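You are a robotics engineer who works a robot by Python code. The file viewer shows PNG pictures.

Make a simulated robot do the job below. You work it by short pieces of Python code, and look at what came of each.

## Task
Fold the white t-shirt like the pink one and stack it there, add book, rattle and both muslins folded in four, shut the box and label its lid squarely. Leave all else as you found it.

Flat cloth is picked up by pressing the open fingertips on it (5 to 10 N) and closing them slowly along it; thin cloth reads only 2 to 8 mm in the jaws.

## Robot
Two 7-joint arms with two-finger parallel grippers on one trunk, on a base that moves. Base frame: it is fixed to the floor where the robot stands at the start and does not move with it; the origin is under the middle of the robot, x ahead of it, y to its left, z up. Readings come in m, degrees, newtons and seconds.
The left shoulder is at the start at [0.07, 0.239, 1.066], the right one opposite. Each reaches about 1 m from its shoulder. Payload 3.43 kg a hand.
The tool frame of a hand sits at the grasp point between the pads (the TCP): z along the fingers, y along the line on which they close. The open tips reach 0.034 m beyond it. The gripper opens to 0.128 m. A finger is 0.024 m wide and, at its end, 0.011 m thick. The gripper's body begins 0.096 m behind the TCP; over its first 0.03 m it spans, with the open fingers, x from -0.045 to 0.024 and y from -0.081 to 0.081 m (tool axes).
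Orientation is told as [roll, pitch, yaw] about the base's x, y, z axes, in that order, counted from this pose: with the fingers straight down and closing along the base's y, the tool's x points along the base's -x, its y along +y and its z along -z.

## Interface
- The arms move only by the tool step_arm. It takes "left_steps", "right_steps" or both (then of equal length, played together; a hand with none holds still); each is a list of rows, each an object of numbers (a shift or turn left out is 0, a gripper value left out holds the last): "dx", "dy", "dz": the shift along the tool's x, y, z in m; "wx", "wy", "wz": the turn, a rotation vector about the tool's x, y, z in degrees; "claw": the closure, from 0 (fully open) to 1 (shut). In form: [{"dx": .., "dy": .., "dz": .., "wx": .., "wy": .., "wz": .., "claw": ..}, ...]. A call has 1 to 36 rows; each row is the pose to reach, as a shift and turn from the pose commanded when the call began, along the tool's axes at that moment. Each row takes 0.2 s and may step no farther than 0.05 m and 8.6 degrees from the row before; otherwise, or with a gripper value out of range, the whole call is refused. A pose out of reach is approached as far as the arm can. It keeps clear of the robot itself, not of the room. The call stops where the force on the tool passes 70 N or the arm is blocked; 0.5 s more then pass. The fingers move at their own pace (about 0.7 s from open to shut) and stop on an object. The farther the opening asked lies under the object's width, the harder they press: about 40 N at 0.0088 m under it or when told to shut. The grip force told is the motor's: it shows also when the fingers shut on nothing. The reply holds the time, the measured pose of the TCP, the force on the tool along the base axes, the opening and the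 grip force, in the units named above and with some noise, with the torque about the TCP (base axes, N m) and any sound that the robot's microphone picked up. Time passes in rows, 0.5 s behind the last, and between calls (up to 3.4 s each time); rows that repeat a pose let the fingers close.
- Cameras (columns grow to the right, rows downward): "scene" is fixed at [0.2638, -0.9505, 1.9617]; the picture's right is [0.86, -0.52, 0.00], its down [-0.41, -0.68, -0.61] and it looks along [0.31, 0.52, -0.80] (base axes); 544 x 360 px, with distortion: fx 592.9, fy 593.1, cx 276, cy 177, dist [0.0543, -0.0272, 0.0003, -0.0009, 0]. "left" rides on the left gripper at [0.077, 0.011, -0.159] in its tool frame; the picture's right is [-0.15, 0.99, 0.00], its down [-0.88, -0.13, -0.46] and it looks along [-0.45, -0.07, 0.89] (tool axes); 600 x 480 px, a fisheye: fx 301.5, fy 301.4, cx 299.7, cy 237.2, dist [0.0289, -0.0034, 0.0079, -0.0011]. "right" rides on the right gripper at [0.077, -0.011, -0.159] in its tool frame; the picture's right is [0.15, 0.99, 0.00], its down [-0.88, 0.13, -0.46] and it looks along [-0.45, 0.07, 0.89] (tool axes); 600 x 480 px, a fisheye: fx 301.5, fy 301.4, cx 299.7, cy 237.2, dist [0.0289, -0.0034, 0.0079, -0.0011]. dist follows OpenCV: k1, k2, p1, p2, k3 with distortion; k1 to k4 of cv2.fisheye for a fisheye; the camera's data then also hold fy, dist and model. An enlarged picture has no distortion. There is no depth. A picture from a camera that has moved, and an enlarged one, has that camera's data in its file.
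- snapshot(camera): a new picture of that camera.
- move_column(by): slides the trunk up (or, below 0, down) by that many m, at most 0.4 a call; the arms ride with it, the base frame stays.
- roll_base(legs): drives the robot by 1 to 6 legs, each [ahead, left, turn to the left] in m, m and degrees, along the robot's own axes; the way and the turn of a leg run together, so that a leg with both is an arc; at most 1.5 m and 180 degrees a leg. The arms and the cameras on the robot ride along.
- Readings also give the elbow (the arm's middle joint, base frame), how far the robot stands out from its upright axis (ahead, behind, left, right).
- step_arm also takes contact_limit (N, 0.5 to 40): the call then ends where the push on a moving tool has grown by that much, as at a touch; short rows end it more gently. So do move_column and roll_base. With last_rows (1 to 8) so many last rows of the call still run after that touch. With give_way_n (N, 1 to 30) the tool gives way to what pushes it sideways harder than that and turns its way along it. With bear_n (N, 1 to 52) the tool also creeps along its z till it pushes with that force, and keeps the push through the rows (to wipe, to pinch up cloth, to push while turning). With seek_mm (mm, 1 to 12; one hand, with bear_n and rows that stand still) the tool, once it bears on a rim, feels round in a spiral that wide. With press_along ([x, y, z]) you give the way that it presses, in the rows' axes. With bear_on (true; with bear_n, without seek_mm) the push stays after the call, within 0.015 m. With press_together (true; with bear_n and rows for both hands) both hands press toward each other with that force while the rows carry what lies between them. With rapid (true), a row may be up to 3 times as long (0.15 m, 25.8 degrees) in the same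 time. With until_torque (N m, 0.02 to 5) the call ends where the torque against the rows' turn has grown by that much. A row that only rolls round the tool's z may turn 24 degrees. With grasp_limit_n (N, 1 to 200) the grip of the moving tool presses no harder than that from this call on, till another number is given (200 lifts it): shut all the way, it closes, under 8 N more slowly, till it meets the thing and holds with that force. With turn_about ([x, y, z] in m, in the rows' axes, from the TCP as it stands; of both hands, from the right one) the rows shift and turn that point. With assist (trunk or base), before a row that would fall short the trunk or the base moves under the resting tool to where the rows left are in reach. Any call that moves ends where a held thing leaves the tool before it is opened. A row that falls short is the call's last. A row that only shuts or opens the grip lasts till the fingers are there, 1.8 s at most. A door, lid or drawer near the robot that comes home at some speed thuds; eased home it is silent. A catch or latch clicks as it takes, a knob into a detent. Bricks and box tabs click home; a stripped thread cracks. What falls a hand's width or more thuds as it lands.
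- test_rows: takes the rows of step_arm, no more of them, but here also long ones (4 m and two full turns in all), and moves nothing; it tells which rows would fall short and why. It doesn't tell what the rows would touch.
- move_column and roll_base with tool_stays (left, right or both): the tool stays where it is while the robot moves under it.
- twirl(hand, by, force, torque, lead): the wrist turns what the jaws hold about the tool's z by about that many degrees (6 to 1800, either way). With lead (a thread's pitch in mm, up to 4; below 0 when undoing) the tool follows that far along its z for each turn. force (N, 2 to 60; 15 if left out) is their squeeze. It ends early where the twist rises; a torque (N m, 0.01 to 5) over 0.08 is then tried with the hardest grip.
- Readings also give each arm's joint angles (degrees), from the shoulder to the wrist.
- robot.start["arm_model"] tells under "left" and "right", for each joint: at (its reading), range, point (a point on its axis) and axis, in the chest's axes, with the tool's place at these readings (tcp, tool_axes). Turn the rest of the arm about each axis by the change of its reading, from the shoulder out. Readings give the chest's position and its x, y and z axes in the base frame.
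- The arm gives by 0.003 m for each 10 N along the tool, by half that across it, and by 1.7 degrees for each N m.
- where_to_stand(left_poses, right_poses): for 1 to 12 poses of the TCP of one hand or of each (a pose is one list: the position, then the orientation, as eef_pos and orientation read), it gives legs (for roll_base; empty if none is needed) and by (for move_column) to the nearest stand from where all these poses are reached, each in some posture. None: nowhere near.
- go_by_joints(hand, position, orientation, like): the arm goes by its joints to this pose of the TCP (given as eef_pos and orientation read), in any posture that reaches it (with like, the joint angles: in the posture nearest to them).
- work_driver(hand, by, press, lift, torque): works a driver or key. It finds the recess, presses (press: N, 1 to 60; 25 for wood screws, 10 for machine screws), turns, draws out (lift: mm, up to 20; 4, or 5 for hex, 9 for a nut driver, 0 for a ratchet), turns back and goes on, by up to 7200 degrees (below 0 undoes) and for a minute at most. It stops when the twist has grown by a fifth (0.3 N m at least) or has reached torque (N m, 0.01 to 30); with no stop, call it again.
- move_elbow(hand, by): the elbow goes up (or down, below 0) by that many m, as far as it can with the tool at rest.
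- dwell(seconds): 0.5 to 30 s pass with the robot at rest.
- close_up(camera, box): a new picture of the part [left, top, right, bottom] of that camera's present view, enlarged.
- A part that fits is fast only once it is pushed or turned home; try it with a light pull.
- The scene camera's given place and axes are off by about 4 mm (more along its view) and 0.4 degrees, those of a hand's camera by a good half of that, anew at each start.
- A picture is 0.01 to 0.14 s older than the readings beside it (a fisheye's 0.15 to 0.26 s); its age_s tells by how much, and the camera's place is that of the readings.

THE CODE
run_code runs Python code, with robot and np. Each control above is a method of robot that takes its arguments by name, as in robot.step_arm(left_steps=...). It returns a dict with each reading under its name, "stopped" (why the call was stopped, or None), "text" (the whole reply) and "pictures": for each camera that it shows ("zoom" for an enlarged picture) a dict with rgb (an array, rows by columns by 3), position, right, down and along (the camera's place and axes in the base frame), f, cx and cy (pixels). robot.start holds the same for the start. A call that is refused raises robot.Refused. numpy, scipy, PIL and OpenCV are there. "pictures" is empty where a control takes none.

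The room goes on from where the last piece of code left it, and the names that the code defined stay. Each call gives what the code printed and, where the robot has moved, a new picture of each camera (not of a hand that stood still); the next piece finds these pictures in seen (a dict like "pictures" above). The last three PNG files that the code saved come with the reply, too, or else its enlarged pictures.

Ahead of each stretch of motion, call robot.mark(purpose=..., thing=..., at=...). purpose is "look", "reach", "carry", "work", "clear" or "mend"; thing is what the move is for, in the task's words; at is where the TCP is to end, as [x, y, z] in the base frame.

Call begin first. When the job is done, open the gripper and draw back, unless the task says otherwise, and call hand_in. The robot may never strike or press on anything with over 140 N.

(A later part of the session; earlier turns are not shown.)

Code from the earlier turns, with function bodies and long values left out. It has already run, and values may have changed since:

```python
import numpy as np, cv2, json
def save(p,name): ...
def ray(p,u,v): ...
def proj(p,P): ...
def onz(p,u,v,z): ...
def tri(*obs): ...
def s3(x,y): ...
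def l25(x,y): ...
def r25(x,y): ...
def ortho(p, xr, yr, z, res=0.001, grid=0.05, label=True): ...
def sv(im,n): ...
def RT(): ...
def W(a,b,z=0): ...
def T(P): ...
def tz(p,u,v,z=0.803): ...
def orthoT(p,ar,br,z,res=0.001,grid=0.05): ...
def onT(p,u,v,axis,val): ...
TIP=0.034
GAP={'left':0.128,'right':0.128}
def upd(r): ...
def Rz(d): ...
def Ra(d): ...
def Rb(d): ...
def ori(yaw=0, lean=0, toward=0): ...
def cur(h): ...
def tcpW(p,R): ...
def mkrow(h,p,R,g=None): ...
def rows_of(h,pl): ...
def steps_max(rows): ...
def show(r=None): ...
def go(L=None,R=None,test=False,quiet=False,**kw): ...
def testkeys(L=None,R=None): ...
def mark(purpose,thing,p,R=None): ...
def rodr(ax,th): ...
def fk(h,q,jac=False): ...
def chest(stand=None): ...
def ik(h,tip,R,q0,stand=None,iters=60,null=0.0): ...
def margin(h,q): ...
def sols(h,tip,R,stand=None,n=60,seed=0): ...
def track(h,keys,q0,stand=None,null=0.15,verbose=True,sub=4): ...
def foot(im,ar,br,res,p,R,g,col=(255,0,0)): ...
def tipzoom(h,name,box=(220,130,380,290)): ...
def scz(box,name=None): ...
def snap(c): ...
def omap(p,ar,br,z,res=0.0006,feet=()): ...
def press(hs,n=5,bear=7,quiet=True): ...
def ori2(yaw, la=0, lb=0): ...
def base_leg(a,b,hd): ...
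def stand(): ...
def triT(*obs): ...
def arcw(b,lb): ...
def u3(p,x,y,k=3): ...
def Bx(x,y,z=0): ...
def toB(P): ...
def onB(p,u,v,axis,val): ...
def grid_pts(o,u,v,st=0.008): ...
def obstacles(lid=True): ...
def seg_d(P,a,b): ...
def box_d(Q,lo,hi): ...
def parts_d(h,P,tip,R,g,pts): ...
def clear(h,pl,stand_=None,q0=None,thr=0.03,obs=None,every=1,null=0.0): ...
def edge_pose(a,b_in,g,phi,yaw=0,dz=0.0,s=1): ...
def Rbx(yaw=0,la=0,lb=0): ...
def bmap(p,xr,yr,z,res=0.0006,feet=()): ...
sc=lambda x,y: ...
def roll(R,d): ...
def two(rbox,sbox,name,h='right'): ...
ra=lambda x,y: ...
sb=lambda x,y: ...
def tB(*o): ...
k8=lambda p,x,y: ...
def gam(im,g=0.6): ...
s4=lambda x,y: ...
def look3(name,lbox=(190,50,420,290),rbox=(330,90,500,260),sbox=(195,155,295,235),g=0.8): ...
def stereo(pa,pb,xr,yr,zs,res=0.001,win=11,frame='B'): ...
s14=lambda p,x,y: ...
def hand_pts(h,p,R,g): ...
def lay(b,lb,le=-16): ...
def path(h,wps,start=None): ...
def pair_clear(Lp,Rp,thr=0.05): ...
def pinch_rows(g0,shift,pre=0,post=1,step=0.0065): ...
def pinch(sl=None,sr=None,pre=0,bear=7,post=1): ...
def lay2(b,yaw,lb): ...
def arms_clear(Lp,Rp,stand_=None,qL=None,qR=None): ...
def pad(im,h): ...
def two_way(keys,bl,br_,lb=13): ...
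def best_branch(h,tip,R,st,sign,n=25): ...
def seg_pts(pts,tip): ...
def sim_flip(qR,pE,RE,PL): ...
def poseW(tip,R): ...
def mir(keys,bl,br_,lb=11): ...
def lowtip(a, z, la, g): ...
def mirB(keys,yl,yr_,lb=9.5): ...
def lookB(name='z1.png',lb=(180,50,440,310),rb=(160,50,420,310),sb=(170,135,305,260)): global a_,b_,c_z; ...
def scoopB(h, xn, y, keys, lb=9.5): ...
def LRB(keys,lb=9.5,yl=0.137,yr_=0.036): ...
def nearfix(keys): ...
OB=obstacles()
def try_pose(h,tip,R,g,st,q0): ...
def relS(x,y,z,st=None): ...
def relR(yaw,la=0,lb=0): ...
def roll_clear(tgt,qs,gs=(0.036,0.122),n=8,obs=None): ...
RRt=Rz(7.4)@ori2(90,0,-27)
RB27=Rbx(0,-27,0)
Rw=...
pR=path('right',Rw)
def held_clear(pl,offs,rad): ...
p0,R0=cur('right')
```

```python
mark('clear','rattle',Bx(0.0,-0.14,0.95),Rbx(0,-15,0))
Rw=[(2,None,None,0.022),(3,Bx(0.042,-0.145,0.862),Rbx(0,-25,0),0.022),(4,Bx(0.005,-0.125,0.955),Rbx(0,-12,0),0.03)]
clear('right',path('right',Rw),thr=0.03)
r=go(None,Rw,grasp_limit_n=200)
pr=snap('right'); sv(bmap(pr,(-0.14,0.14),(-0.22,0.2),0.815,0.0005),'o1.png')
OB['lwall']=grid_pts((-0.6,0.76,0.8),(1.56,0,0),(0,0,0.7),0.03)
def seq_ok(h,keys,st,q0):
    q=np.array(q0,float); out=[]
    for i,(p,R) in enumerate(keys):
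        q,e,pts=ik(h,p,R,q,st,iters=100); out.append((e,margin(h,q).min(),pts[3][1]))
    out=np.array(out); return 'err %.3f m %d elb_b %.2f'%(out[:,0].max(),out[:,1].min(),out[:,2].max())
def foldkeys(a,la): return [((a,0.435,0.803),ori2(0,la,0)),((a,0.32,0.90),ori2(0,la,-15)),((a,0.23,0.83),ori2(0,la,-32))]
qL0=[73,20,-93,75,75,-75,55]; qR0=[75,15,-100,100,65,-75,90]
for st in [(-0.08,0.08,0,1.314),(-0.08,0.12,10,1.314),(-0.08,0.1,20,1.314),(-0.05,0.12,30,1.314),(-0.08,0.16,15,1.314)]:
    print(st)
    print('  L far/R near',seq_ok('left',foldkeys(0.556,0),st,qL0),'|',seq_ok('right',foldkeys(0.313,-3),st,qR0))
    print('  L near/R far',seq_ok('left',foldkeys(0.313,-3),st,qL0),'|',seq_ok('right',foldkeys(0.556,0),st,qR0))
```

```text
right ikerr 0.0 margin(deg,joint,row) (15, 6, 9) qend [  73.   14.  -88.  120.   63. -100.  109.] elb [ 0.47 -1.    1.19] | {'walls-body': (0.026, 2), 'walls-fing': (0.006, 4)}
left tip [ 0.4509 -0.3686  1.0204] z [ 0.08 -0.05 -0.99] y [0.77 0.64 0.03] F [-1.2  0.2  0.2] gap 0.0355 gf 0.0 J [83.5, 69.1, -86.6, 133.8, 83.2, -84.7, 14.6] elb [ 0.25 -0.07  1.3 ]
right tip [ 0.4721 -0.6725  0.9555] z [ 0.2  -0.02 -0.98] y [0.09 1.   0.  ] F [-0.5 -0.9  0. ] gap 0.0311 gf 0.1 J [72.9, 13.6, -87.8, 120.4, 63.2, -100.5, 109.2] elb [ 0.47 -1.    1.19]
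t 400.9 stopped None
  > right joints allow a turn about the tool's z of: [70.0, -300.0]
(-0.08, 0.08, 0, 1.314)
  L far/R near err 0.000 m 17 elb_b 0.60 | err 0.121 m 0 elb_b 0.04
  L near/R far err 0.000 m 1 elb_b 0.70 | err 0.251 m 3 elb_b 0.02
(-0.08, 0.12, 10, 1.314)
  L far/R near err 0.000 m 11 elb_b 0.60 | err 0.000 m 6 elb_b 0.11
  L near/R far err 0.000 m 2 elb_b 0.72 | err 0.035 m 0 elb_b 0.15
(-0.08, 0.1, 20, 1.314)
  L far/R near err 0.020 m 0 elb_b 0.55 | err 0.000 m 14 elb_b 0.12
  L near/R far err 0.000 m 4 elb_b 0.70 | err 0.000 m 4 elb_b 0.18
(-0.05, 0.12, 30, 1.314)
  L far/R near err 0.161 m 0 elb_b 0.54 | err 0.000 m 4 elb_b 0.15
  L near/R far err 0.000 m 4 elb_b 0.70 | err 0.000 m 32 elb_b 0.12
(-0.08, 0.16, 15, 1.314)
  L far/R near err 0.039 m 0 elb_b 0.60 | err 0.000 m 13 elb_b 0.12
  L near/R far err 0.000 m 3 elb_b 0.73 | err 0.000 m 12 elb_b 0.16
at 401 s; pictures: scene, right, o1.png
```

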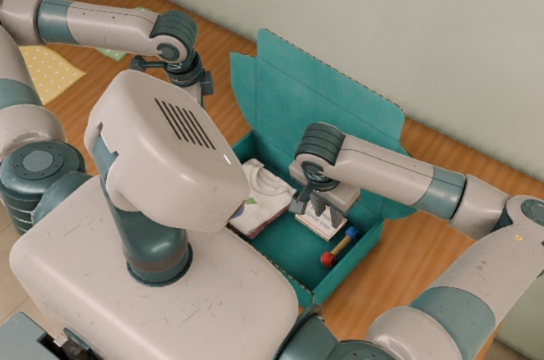

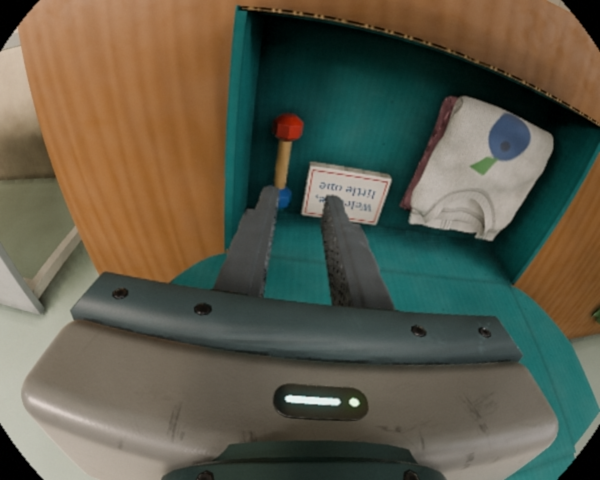

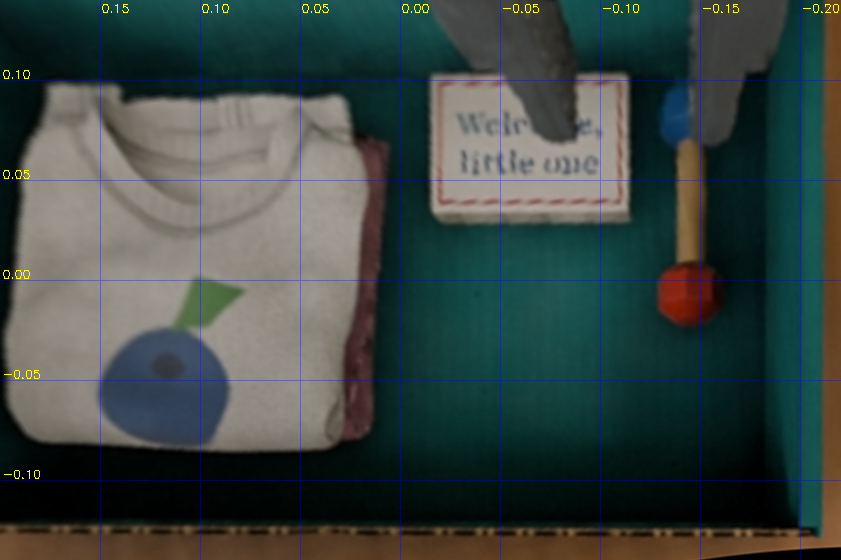

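```python
def roll_clear(tgt,qs,gs=(0.036,0.036),n=14,obs=None,thr=0.08):
    (a,b),hd,z=stand(); leg=base_leg(*tgt); best={}; pos=np.array([a,b]); N=n*5
    for i in range(N+1):
        h_=hd+leg[2]*i/N
        if i%5==0:
            c,Rc=chest((pos[0],pos[1],h_,z))
            for h,q,g in zip(('left','right'),qs,gs):
                p,Rr,pp=fk(h,np.array(q,float)); Rw_=Rc@Rr; tip=Rc@p+c+TIP*Rw_[:,2]; pp=pp@Rc.T+c
                for nme,P in (OB if obs is None else obs).items():
                    for k,v in parts_d(h,P,tip,Rw_,g,pp).items(): best[(h,nme,k)]=min(best.get((h,nme,k),9),round(float(v.min()),3))
        pos=pos+Rz(h_+leg[2]/N/2)[:2,:2]@np.array(leg[:2])/N
    print('roll',{k:v for k,v in best.items() if v<thr})
Lw=[(7,relS(0.50,0.20,0.99),relR(-12,0,3),0.032)]
Rw=[(7,relS(0.44,-0.02,0.96),relR(-10,-4,0),0.032)]
pL=path('left',Lw); pR=path('right',Rw); qL=clear('left',pL,thr=0.05); qR=clear('right',pR,thr=0.05); arms_clear(pL,pR)
for tgt in[(-0.09,0.12,12),(-0.09,0.13,15)]:
    roll_clear(tgt,(qL,qR)); st=tgt+(1.314,)
    print('  L far/R near',seq_ok('left',foldkeys(0.556,-2),st,qL0),'|',seq_ok('right',foldkeys(0.313,-3),st,qR0))
    k2=lambda b,yaw,lb:[((0.32,b,0.803),ori2(yaw,0,lb)),((0.43,b,0.9),ori2(yaw,15,lb)),((0.53,b,0.83),ori2(yaw,32,lb)),((0.55,b,0.803),ori2(yaw,0,lb)),((0.5,b,1.05),ori2(yaw,0,lb))]
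    print('  fold 2',seq_ok('left',k2(0.308,-90,8),st,qL0),'|',seq_ok('right',k2(0.203,90,-10),st,[75,20,-100,100,65,-70,0]))
```

```text
left ikerr 0.0 margin(deg,joint,row) (12, 4, 1) qend [ 81.  47. -87. 123.  83. -87.  64.] elb [ 0.38 -0.16  1.26] | {'lid-block': (0.046, 7)}
right ikerr 0.0001 margin(deg,joint,row) (15, 6, 7) qend [  71.   20.  -84.  125.   71. -100.  112.] elb [ 0.46 -1.05  1.18] | {}
arm-arm (0.088, 'Lhand', 'body', 7)
roll {('left', 'lid', 'body'): 0.066, ('left', 'lid', 'block'): 0.052, ('left', 'lid', 'wrist'): 0.078, ('left', 'lwall', 'upper'): -0.027, ('left', 'lwall', 'fore'): -0.019, ('right', 'walls', 'fing'): 0.071, ('right', 'lid', 'upper'): 0.056, ('right', 'lid', 'fore'): 0.063}
  L far/R near err 0.000 m 8 elb_b 0.59 | err 0.000 m 9 elb_b 0.11
  fold 2 err 1.374 m 0 elb_b 0.65 | err 0.000 m 26 elb_b -0.05
roll {('left', 'lid', 'body'): 0.066, ('left', 'lid', 'block'): 0.052, ('left', 'lid', 'wrist'): 0.078, ('left', 'lwall', 'upper'): -0.047, ('left', 'lwall', 'fore'): -0.039, ('right', 'walls', 'fing'): 0.071, ('right', 'lid', 'upper'): 0.046, ('right', 'lid', 'fore'): 0.054}
  L far/R near err 0.000 m 1 elb_b 0.59 | err 0.000 m 13 elb_b 0.11
  fold 2 err 1.336 m 0 elb_b 0.65 | err 0.000 m 23 elb_b -0.06
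at 401 s; pictures: none, as the robot has not moved
```

```python
for yl,yr_,lb in[(0.08,-0.14,0),(0.10,-0.12,-8)]:
    Lw=[(8,relS(0.50,yl,0.98),relR(-12,0,lb),0.032)]
    Rw=[(8,relS(0.43,yr_,0.96),relR(-10,-4,-6),0.032)]
    pL=path('left',Lw); pR=path('right',Rw); qL=clear('left',pL,thr=0.05); qR=clear('right',pR,thr=0.05); arms_clear(pL,pR)
    for tgt in[(-0.09,0.11,12),(-0.10,0.08,14)]:
        roll_clear(tgt,(qL,qR)); st=tgt+(1.314,)
        print('  L far/R near',seq_ok('left',foldkeys(0.556,-2),st,qL0),'|',seq_ok('right',foldkeys(0.313,-3),st,qR0))
        print('  fold 2',seq_ok('left',k2(0.308,-90,8),st,[70,35,-97,120,65,-75,0]),'|',seq_ok('right',k2(0.203,90,-10),st,[75,20,-100,100,65,-70,0]))
```

```text
left ikerr 0.0 margin(deg,joint,row) (11, 4, 1) qend [ 80.  28. -88. 117.  81. -91.  77.] elb [ 0.46 -0.28  1.25] | {'lid-body': (0.049, 8), 'lid-block': (0.032, 8)}
right ikerr 0.0 margin(deg,joint,row) (8, 4, 8) qend [ 69.  43. -82. 136.  70. -90. 101.] elb [ 0.38 -1.2   1.2 ] | {}
arm-arm (0.097, 'Lhand', 'body', 8)
roll {('left', 'lid', 'body'): 0.054, ('left', 'lid', 'block'): 0.038, ('left', 'lid', 'fore'): 0.074, ('left', 'lid', 'wrist'): 0.062, ('right', 'walls', 'fing'): 0.068}
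  L far/R near err 0.000 m 9 elb_b 0.59 | err 0.000 m 7 elb_b 0.11
  fold 2 err 1.381 m 0 elb_b 0.65 | err 0.000 m 26 elb_b -0.05
roll {('left', 'lid', 'body'): 0.054, ('left', 'lid', 'block'): 0.038, ('left', 'lid', 'fore'): 0.074, ('left', 'lid', 'wrist'): 0.062, ('right', 'walls', 'fing'): 0.068}
  L far/R near err 0.000 m 9 elb_b 0.55 | err 0.000 m 5 elb_b 0.11
  fold 2 err 0.044 m 15 elb_b 0.63 | err 0.000 m 25 elb_b -0.03
left ikerr 0.0 margin(deg,joint,row) (11, 4, 1) qend [ 81.  26. -90. 116.  81. -98.  78.] elb [ 0.46 -0.29  1.25] | {'lid-body': (0.049, 8), 'lid-block': (0.032, 8)}
right ikerr 0.0 margin(deg,joint,row) (9, 4, 8) qend [ 69.  40. -82. 135.  70. -92. 103.] elb [ 0.4  -1.18  1.19] | {}
arm-arm (0.078, 'Lhand', 'body', 8)
roll {('left', 'lid', 'body'): 0.055, ('left', 'lid', 'block'): 0.038, ('left', 'lid', 'fore'): 0.072, ('left', 'lid', 'wrist'): 0.06, ('right', 'walls', 'fing'): 0.069}
  L far/R near err 0.000 m 9 elb_b 0.59 | err 0.000 m 7 elb_b 0.11
  fold 2 err 1.381 m 0 elb_b 0.65 | err 0.000 m 26 elb_b -0.05
roll {('left', 'lid', 'body'): 0.055, ('left', 'lid', 'block'): 0.038, ('left', 'lid', 'fore'): 0.072, ('left', 'lid', 'wrist'): 0.06, ('right', 'walls', 'fing'): 0.069}
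  L far/R near err 0.000 m 9 elb_b 0.55 | err 0.000 m 5 elb_b 0.11
  fold 2 err 0.044 m 15 elb_b 0.63 | err 0.000 m 25 elb_b -0.03
at 401 s; pictures: none, as the robot has not moved
```

```python
Lw=[(8,relS(0.485,0.08,0.98),relR(-12,-3,0),0.032)]
Rw=[(8,relS(0.44,-0.12,0.96),relR(-10,-4,-4),0.032)]
pL=path('left',Lw); pR=path('right',Rw); qL=clear('left',pL,thr=0.05); qR=clear('right',pR,thr=0.05); arms_clear(pL,pR)
k2=lambda b,yaw,lb:[((0.32,b,0.803),ori2(yaw,0,lb)),((0.43,b,0.9),ori2(yaw,12,lb)),((0.53,b,0.83),ori2(yaw,25,lb)),((0.55,b,0.803),ori2(yaw,0,lb)),((0.5,b,1.05),ori2(yaw,0,lb))]
for tgt in[(-0.05,0.10,12),(-0.04,0.11,14),(-0.03,0.12,12),(-0.03,0.09,16)]:
  for zc in(1.314,1.26):
    st=tgt+(zc,); print(st)
    print('  L far/R near',seq_ok('left',foldkeys(0.556,-2),st,qL0),'|',seq_ok('right',foldkeys(0.313,-3),st,qR0))
    print('  fold 2',seq_ok('left',k2(0.308,-90,8),st,[70,35,-97,120,65,-75,0]),'|',seq_ok('right',k2(0.203,90,-10),st,[75,20,-100,100,65,-70,0]))
  roll_clear(tgt,(qL,qR),thr=0.05)
```

```text
left ikerr 0.0 margin(deg,joint,row) (10, 4, 1) qend [ 80.  28. -88. 122.  77. -92.  81.] elb [ 0.45 -0.28  1.24] | {}
right ikerr 0.0 margin(deg,joint,row) (11, 4, 8) qend [ 70.  38. -82. 133.  71. -93. 103.] elb [ 0.41 -1.17  1.2 ] | {}
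arm-arm (0.067, 'Lhand', 'body', 8)
(-0.05, 0.1, 12, 1.314)
  L far/R near err 0.000 m 15 elb_b 0.61 | err 0.000 m 5 elb_b 0.11
  fold 2 err 0.000 m 21 elb_b 0.66 | err 0.000 m 24 elb_b -0.12
(-0.05, 0.1, 12, 1.26)
  L far/R near err 0.000 m 14 elb_b 0.62 | err 0.000 m 5 elb_b 0.11
  fold 2 err 0.000 m 16 elb_b 0.66 | err 0.000 m 19 elb_b -0.13
roll {}
(-0.04, 0.11, 14, 1.314)
  L far/R near err 0.000 m 12 elb_b 0.62 | err 0.000 m 8 elb_b 0.12
  fold 2 err 0.000 m 20 elb_b 0.66 | err 0.000 m 21 elb_b -0.13
(-0.04, 0.11, 14, 1.26)
  L far/R near err 0.000 m 13 elb_b 0.63 | err 0.000 m 7 elb_b 0.12
  fold 2 err 0.000 m 15 elb_b 0.67 | err 0.000 m 15 elb_b -0.14
roll {}
(-0.03, 0.12, 12, 1.314)
  L far/R near err 0.000 m 14 elb_b 0.63 | err 0.000 m 7 elb_b 0.12
  fold 2 err 0.000 m 18 elb_b 0.67 | err 0.000 m 20 elb_b -0.13
(-0.03, 0.12, 12, 1.26)
  L far/R near err 0.000 m 13 elb_b 0.65 | err 0.000 m 6 elb_b 0.12
  fold 2 err 0.000 m 13 elb_b 0.67 | err 0.000 m 14 elb_b -0.14
roll {}
(-0.03, 0.09, 16, 1.314)
  L far/R near err 0.000 m 13 elb_b 0.61 | err 0.000 m 7 elb_b 0.12
  fold 2 err 0.000 m 20 elb_b 0.66 | err 0.000 m 21 elb_b -0.14
(-0.03, 0.09, 16, 1.26)
  L far/R near err 0.000 m 14 elb_b 0.62 | err 0.000 m 7 elb_b 0.12
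  fold 2 err 0.000 m 15 elb_b 0.66 | err 0.000 m 15 elb_b -0.13
roll {('right', 'lid', 'upper'): 0.049}
at 401 s; pictures: none, as the robot has not moved
```

```python
mark('reach','yellow muslin',(0.556,0.435,0.803))
roll_clear((-0.05,0.10,15),(qL,qR),thr=0.07)
r=go(Lw,Rw,quiet=True)
r=upd(robot.roll_base(legs=[base_leg(-0.05,0.10,15)])); show(r); print(stand())
pl=snap('left'); pr=snap('right')
ar,br=(0.24,0.96),(0.08,0.56)
sv(np.hstack([omap(pl,ar,br,0.801,0.0008),omap(pr,ar,br,0.801,0.0008)]),'o1.png')
```

```text
roll {('left', 'lid', 'block'): 0.061, ('right', 'lid', 'upper'): 0.064, ('right', 'lid', 'fore'): 0.068}
left tip [0.4005 0.3014 0.9802] z [ 0.05  0.01 -1.  ] y [-0.04  1.    0.01] F [-1.1  0.   0.7] gap 0.0326 gf 0.0 J [79.2, 28.9, -87.9, 122.9, 77.3, -92.6, 81.2] elb [0.29 0.62 1.24]
right tip [0.4097 0.097  0.9589] z [ 0.05  0.08 -1.  ] y [-0.09  0.99  0.08] F [-0.6 -0.9  0.1] gap 0.0311 gf 0.0 J [70.1, 37.6, -82.8, 133.7, 70.5, -93.5, 103.7] elb [ 0.47 -0.25  1.2 ]
t 408.2 stopped None
(array([-0.046,  0.105]), 15.3, 1.3146)
at 408 s; pictures: scene, right, left, o1.png
```

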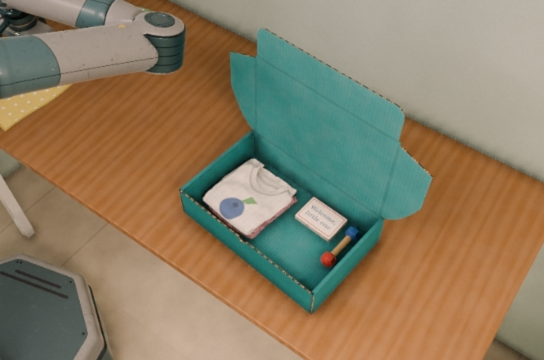

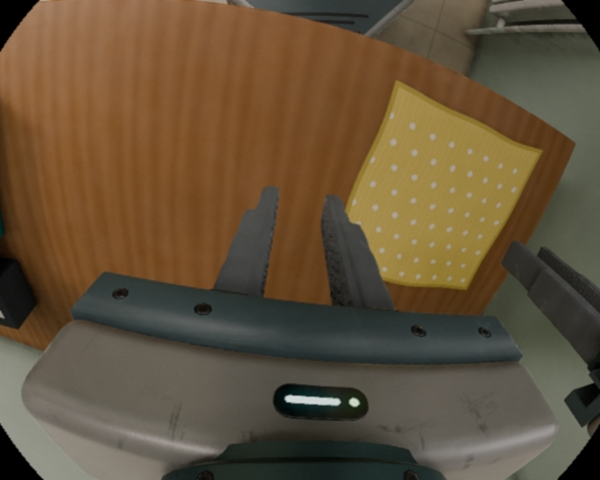

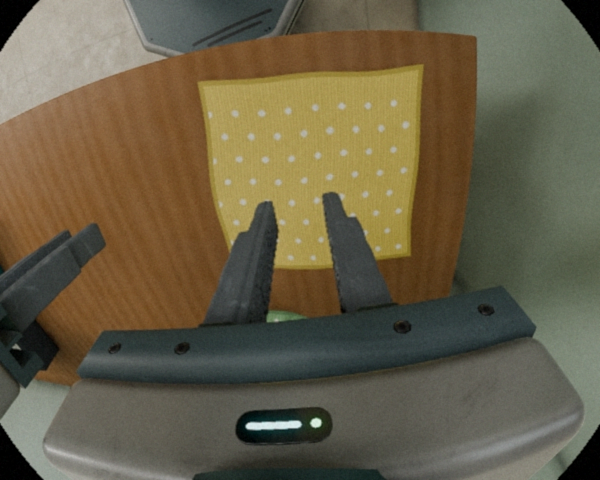

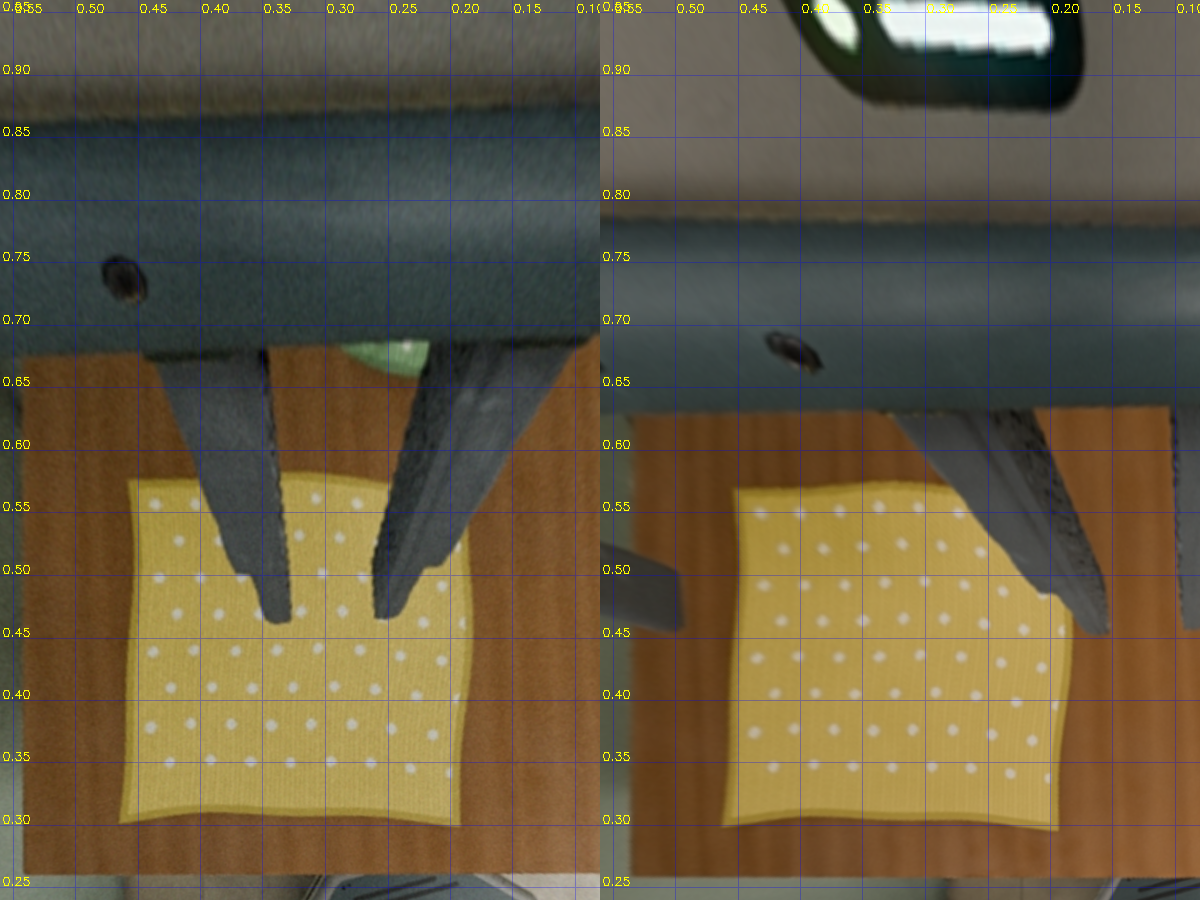

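```python
print('wall/floor',tz(pl,419,20,0.0),tz(pr,470,65,0.0),tz(pr,485,25,0.0))
for laR,laL in[(-3,0),(-8,3),(-10,5)]:
    LA=[(6,(0.52,0.39,0.91),ori2(2,0,0),0.03),(5,(0.558,0.434,0.835),ori2(0,laL,0),0.03)]
    RA=[(6,(0.34,0.29,0.91),ori2(2,-7,-3),0.03),(5,(0.317,0.44,0.835),ori2(0,laR,0),0.03)]
    LF=[(3,(0.558,0.434,0.802),None,None),(5,(0.557,0.39,0.855),ori2(0,0,-5),0),(4,(0.556,0.32,0.882),ori2(0,-2,-14),0),(4,(0.555,0.255,0.86),ori2(0,-4,-24),0),(4,(0.555,0.226,0.82),ori2(0,-5,-32),0),(5,(0.555,0.19,0.85),ori2(0,-5,-25),0.03)]
    RF=[(3,(0.317,0.44,0.802),None,None),(5,(0.316,0.396,0.855),ori2(0,laR,-5),0),(4,(0.315,0.326,0.882),ori2(0,-7,-14),0),(4,(0.314,0.261,0.86),ori2(0,-5,-24),0),(4,(0.314,0.232,0.82),ori2(0,-4,-32),0),(5,(0.314,0.196,0.85),ori2(0,-4,-25),0.03)]
    pL=path('left',LA+LF); pR=path('right',RA+RF); clear('left',pL,thr=0.08,every=3); clear('right',pR,every=3); arms_clear(pL,pR)
    testkeys([(w[1],w[2] if w[2] is not None else LA[-1][2]) for w in LA+LF],[(w[1],w[2] if w[2] is not None else RA[-1][2]) for w in RA+RF])
```

```text
wall/floor [0.0989 0.7996 0.    ] [0.0506 0.7919 0.    ] [-0.1426  0.8064  0.    ]
left ikerr 0.0001 margin(deg,joint,row) (13, 2, 31) qend [  73.   -9. -102.   68.   63.  -97.   68.] elb [0.37 0.36 1.18] | {'lwall-upper': (0.06, 4), 'lwall-fore': (0.068, 4)}
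right ikerr 0.0001 margin(deg,joint,row) (8, 2, 12) qend [ 54.  32. -96. 135.  36. -74. 118.] elb [ 0.43 -0.23  1.09] | {}
arm-arm (0.034, 'Lhand', 'body', 2)
every row is in reach
left ikerr 0.0001 margin(deg,joint,row) (13, 2, 32) qend [  73.   -9. -102.   68.   63.  -97.   68.] elb [0.37 0.36 1.18] | {'lwall-upper': (0.06, 4), 'lwall-fore': (0.068, 4)}
right ikerr 0.0001 margin(deg,joint,row) (7, 2, 11) qend [ 55.  32. -96. 135.  36. -73. 119.] elb [ 0.43 -0.23  1.09] | {}
arm-arm (0.033, 'Lseg0', 'wrist', 11)
every row is in reach
left ikerr 0.0001 margin(deg,joint,row) (13, 2, 32) qend [  73.   -9. -102.   68.   63.  -97.   68.] elb [0.37 0.36 1.19] | {'lwall-upper': (0.06, 4), 'lwall-fore': (0.068, 4)}
right ikerr 0.0001 margin(deg,joint,row) (7, 2, 14) qend [ 55.  32. -97. 135.  36. -73. 119.] elb [ 0.43 -0.23  1.09] | {}
arm-arm (0.027, 'Lseg0', 'wrist', 11)
every row is in reach
at 408 s; pictures: scene
```

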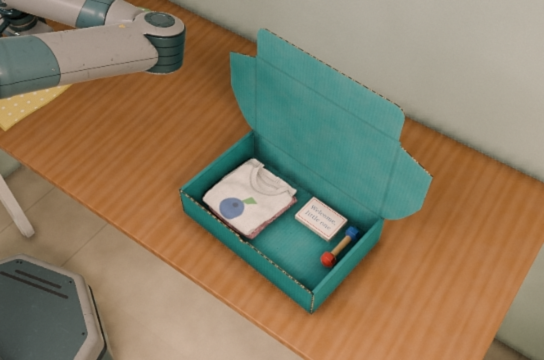

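```python
OB['lwall']=grid_pts((-0.6,0.785,0.8),(1.56,0,0),(0,0,0.7),0.03)
LA=[(6,(0.52,0.39,0.91),ori2(2,0,0),0.031),(5,(0.558,0.434,0.83),ori2(0,0,0),0.031)]
RA=[(6,(0.345,0.27,0.91),ori2(2,-5,-3),0.031),(5,(0.317,0.44,0.83),ori2(0,-2,0),0.031)]
print(steps_max(rows_of('right',path('right',RA))))
r=go(LA,RA)
pl=snap('left'); pr=snap('right')
ft=[((0.558,0.434,0.8),ori2(0),0.031),((0.317,0.44,0.8),ori2(0),0.031)]
sv(np.hstack([omap(pl,(0.48,0.70),(0.33,0.52),0.801,0.0003,ft),omap(pr,(0.24,0.46),(0.33,0.52),0.801,0.0003,ft)]),'o1.png')
zg=scz((75,0,175,70),'z1.png')
```

```text
(np.float64(0.044), np.float64(0.94))
left tip [0.5581 0.4352 0.8298] z [ 0.  0. -1.] y [-0.  1.  0.] F [-0.6  0.2  0.6] gap 0.0326 gf 0.1 J [70.8, 27.5, -90.7, 78.8, 74.5, -77.3, 38.5] elb [0.28 0.61 1.18]
right tip [0.3164 0.4422 0.8298] z [ 0.04 -0.   -1.  ] y [-0.  1. -0.] F [-0.5 -1.  -0.3] gap 0.0311 gf 0.1 J [61.0, -14.5, -92.4, 80.1, 59.2, -90.9, 109.9] elb [0.39 0.11 1.12]
t 411.1 stopped None
  > left joints allow a turn about the tool's z of: [210.0, -140.0]
  > right joints allow a turn about the tool's z of: [70.0, -290.0]
at 411 s; pictures: scene, right, left, o1.png, z1.png
```

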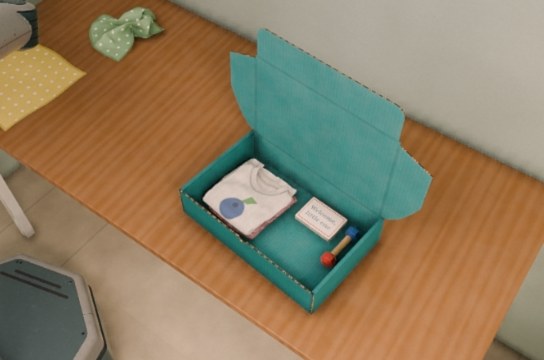

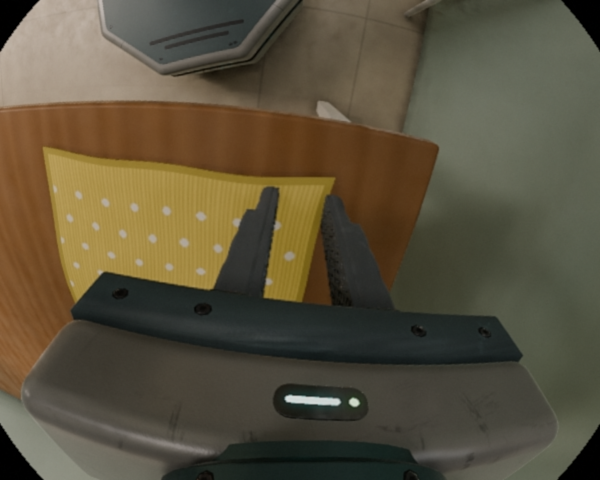

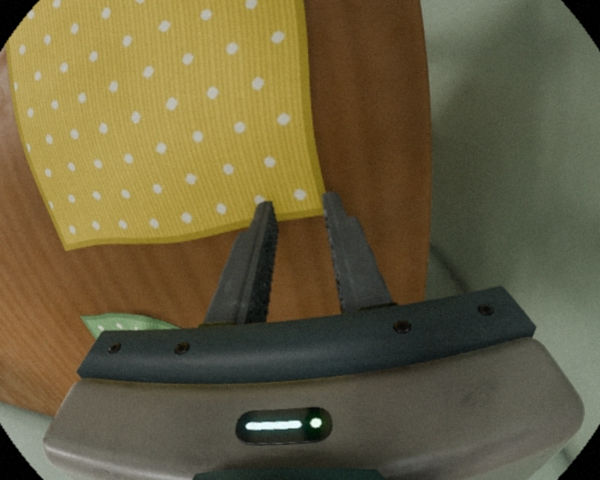

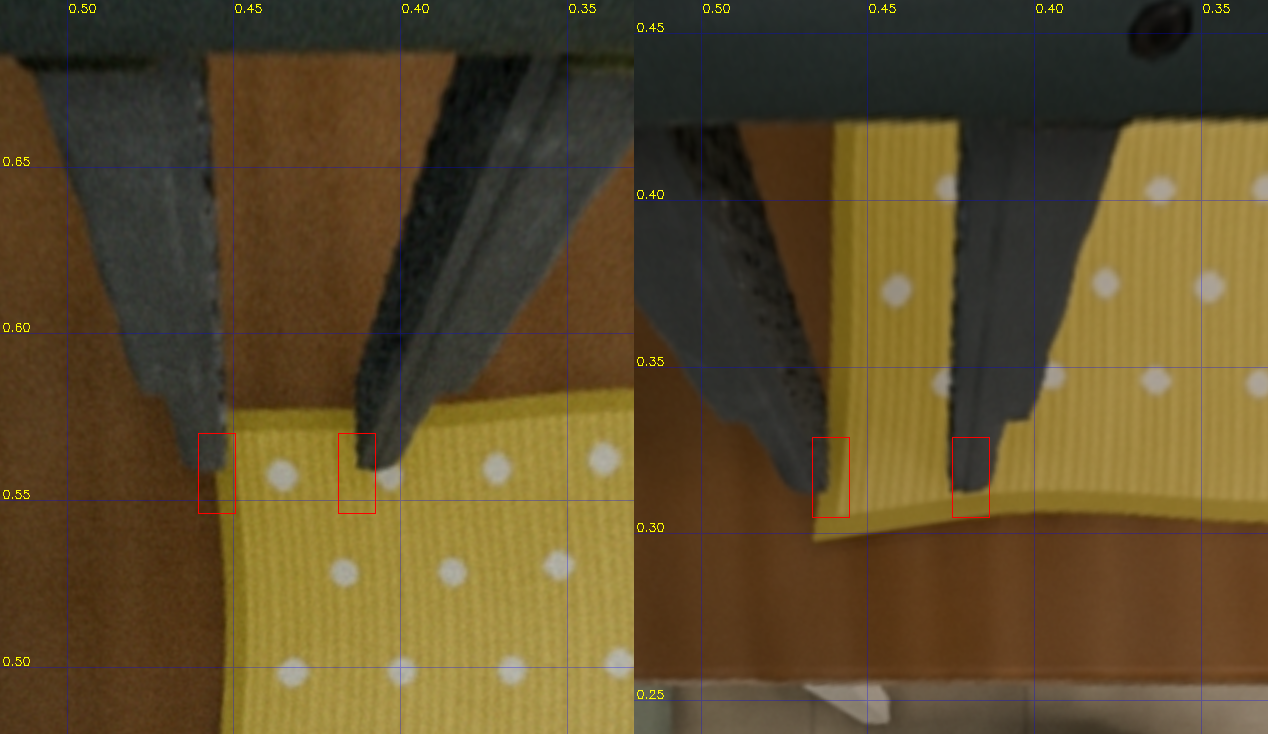

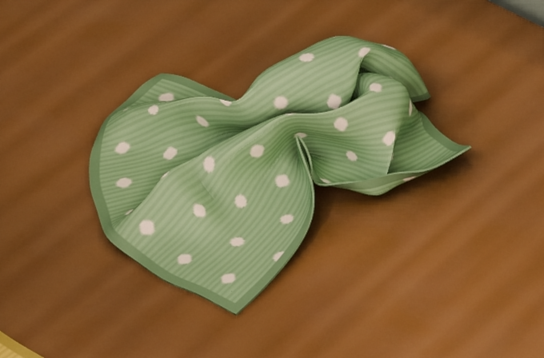

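```python
r=go([(3,(0.560,0.4325,0.8055),ori2(0),None)],[(3,(0.317,0.4405,0.8055),ori2(0),None)],quiet=True)
r=press(['left','right'],quiet=False)
mark('work','yellow muslin',(0.556,0.226,0.82))
GAP['left']=0.0326
r=pinch(-1,-1)
zl=tipzoom('left',None); zr=tipzoom('right',None); sv(np.hstack([zl['rgb'],zr['rgb']]),'z1.png')
```

```text
left tip [0.56   0.432  0.8022] z [-0. -0. -1.] y [ 0.  1. -0.] F [-1.6 -0.3  5.7] gap 0.0296 gf 0.7 J [68.5, 25.9, -90.8, 75.4, 73.4, -75.3, 36.9] elb [0.28 0.6  1.17]
right tip [0.3174 0.4398 0.8019] z [ 0.  0. -1.] y [-0.  1.  0.] F [ 1.1 -0.   6.9] gap 0.0311 gf 0.0 J [58.6, -13.8, -92.7, 77.0, 58.9, -88.0, 106.8] elb [0.38 0.11 1.1 ]
t 414.1 stopped None
  > left joints allow a turn about the tool's z of: [210.0, -140.0]
  > right joints allow a turn about the tool's z of: [70.0, -280.0]
left tip [0.5604 0.4192 0.8021] z [ 0.  0. -1.] y [0.01 1.   0.  ] F [-1.5  2.1  7.6] gap 0.0 gf 31.5 J [68.4, 24.8, -90.8, 75.6, 72.8, -75.8, 38.0] elb [0.28 0.59 1.17]
right tip [0.317  0.4279 0.8019] z [-0.    0.01 -1.  ] y [0.   1.   0.01] F [0.6 0.9 7.2] gap 0.0 gf 31.2 J [58.4, -12.1, -92.6, 79.8, 58.6, -88.5, 107.8] elb [0.39 0.1  1.1 ]
t 415.5 stopped None
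  > left joints allow a turn about the tool's z of: [210.0, -140.0]
  > right joints allow a turn about the tool's z of: [80.0, -280.0]
at 416 s; pictures: scene, right, left, z1.png
```

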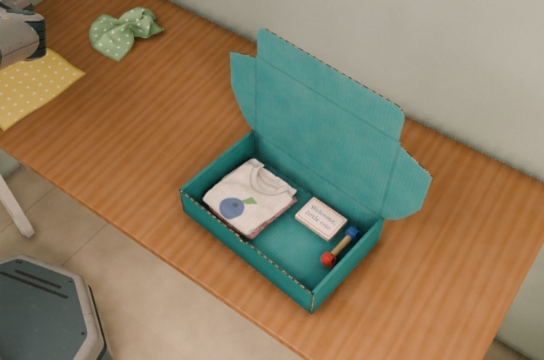

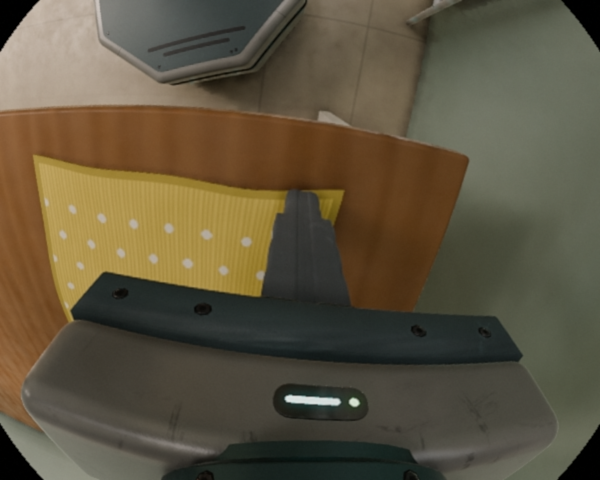

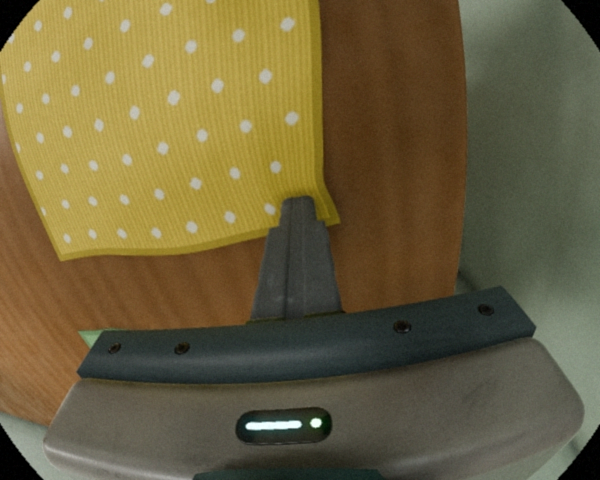

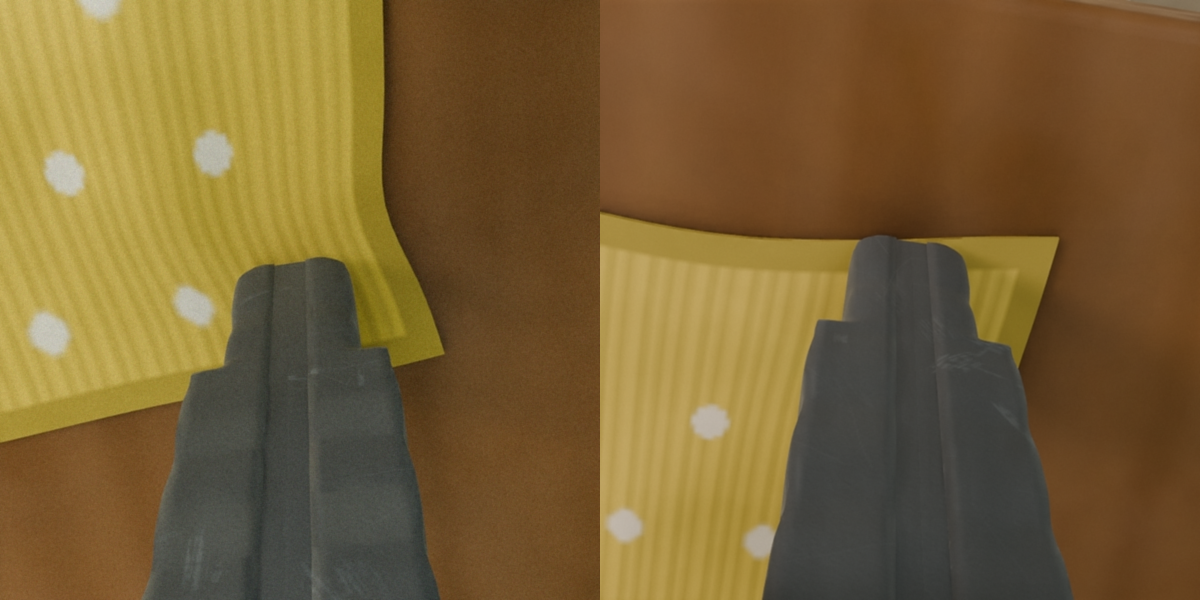

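```python
pl=snap('left'); pr=snap('right')
sv(np.hstack([omap(pl,(0.46,0.62),(0.17,0.50),0.801,0.0004),omap(pr,(0.27,0.43),(0.17,0.50),0.801,0.0004)]),'o1.png')
zg=scz((118,12,168,45),'z1.png')
```

```text
at 416 s; pictures: o1.png, z1.png
```

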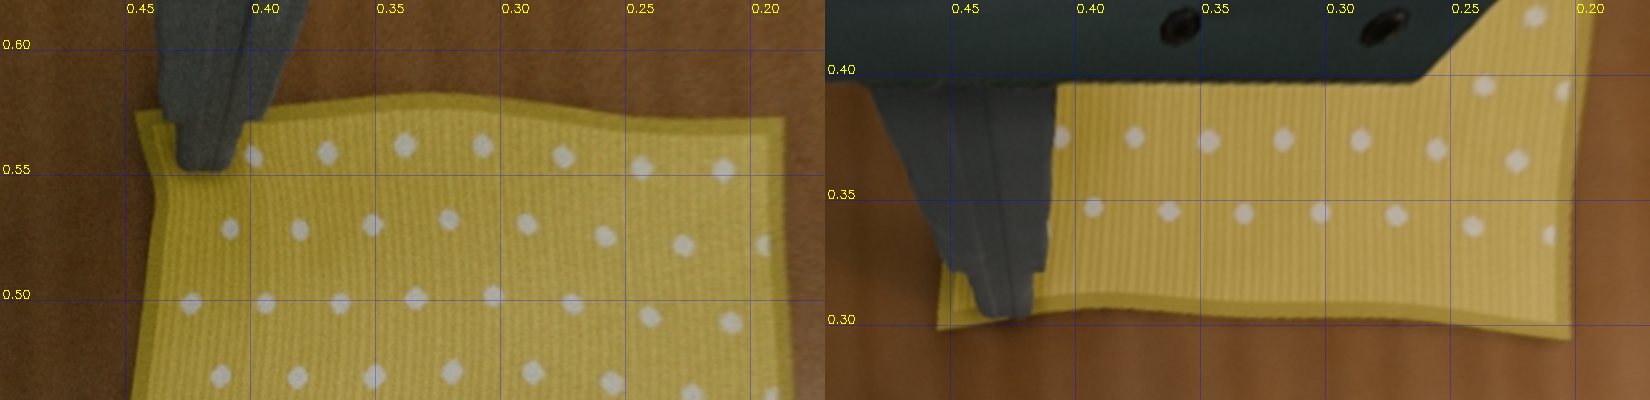

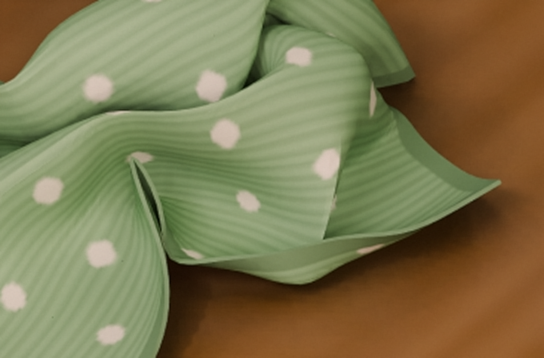

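```python
def pinch2(sl=None,sr=None,bear=8,step=0.004):
    a={}
    if sl is not None: a['left_steps']=pinch_rows(GAP['left'],sl,0,1,step); GAP['left']=0
    if sr is not None: a['right_steps']=pinch_rows(GAP['right'],sr,0,1,step); GAP['right']=0
    n=max(len(v) for v in a.values())
    for v in a.values():
        while len(v)<n: v.append({'dy':v[-1]['dy']})
    r=upd(robot.step_arm(**a,bear_n=bear)); show(r); return r
GAP['left']=GAP['right']=0.0001
mark('mend','yellow muslin',(0.560,0.409,0.802))
r=go([(2,(0.560,0.417,0.814),ori2(0),0.0001),(3,(0.560,0.409,0.814),ori2(0),0.056),(2,(0.560,0.409,0.8055),ori2(0),0.056)],[(2,(0.317,0.426,0.814),ori2(0),0.0001),(3,(0.317,0.421,0.814),ori2(0),0.056),(2,(0.317,0.421,0.8055),ori2(0),0.056)],quiet=True)
r=press(['left','right'],bear=8,quiet=False)
zl=tipzoom('left',None,(200,110,400,310)); zr=tipzoom('right',None,(200,110,400,310)); sv(np.hstack([zl['rgb'],zr['rgb']]),'z1.png')
```

```text
left tip [0.56   0.4082 0.8021] z [ 0.  0. -1.] y [-0.01  1.    0.  ] F [-0.9  1.   9.5] gap 0.0559 gf 0.2 J [68.1, 24.0, -90.3, 75.8, 72.4, -76.3, 39.4] elb [0.29 0.59 1.16]
right tip [0.3175 0.4196 0.8019] z [ 0.  0. -1.] y [0. 1. 0.] F [-0.6 -3.1  8.4] gap 0.0562 gf 0.1 J [58.2, -11.2, -92.4, 81.1, 58.4, -89.2, 108.1] elb [0.39 0.09 1.1 ]
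t 418.4 stopped None
  > left joints allow a turn about the tool's z of: [210.0, -140.0]
  > right joints allow a turn about the tool's z of: [80.0, -280.0]
at 418 s; pictures: scene, right, left, z1.png
```

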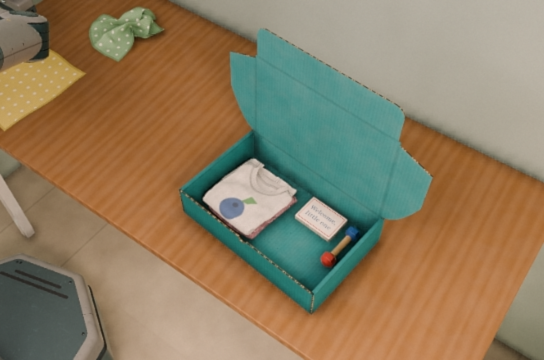

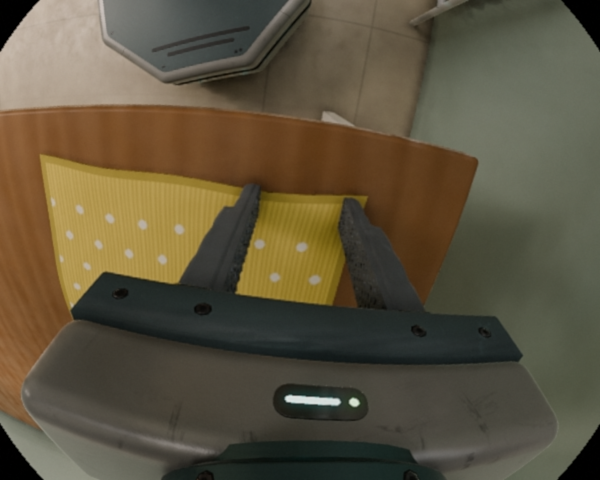

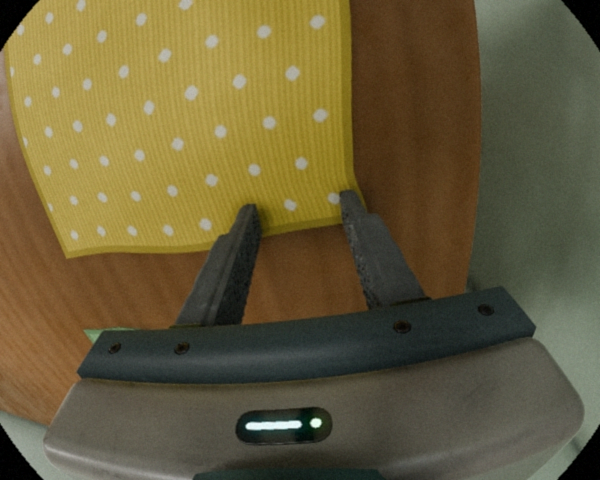

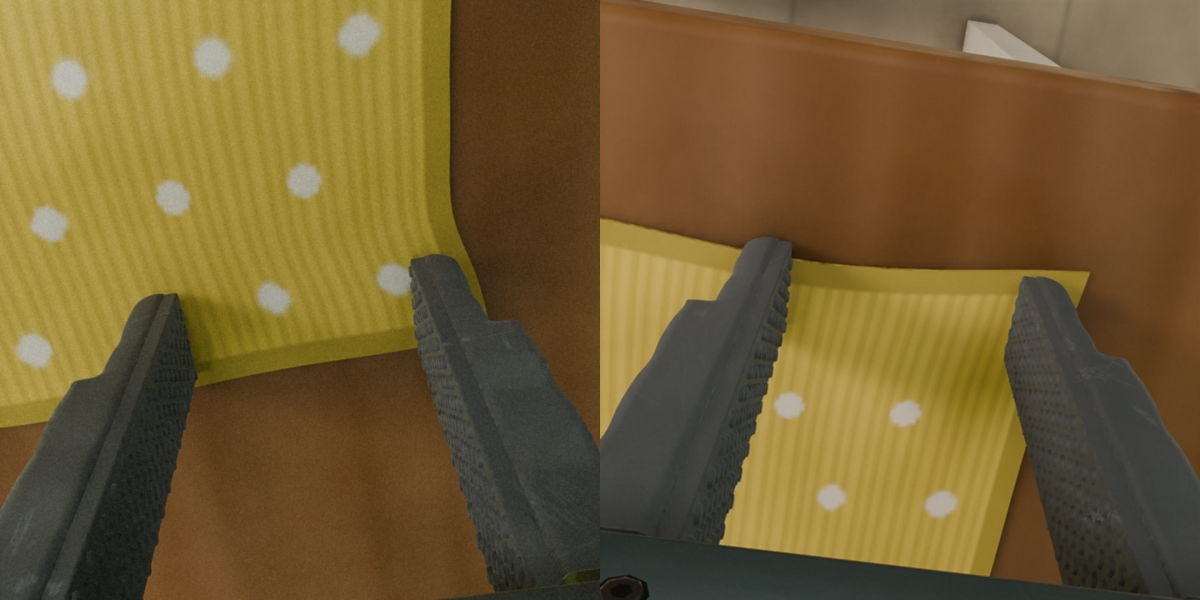

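```python
r=pinch2(-1,-1)
zl=tipzoom('left',None,(200,110,400,310)); zr=tipzoom('right',None,(200,110,400,310)); sv(np.hstack([zl['rgb'],zr['rgb']]),'z1.png')
```

```text
left tip [0.5605 0.3838 0.8021] z [-0. -0. -1.] y [-0.01  1.    0.  ] F [-1.5  2.1  9.3] gap 0.0026 gf 39.5 J [67.8, 21.9, -90.2, 76.0, 71.6, -77.1, 41.9] elb [0.29 0.57 1.16]
right tip [0.3171 0.3957 0.8018] z [ 0.  0. -1.] y [0. 1. 0.] F [-0.6  1.4  8.7] gap 0.0026 gf 40.2 J [57.7, -7.8, -92.4, 86.5, 57.6, -90.1, 109.9] elb [0.4  0.07 1.09]
t 421.6 stopped None
  > left joints allow a turn about the tool's z of: [210.0, -140.0]
  > right joints allow a turn about the tool's z of: [80.0, -290.0]
at 422 s; pictures: scene, right, left, z1.png
```

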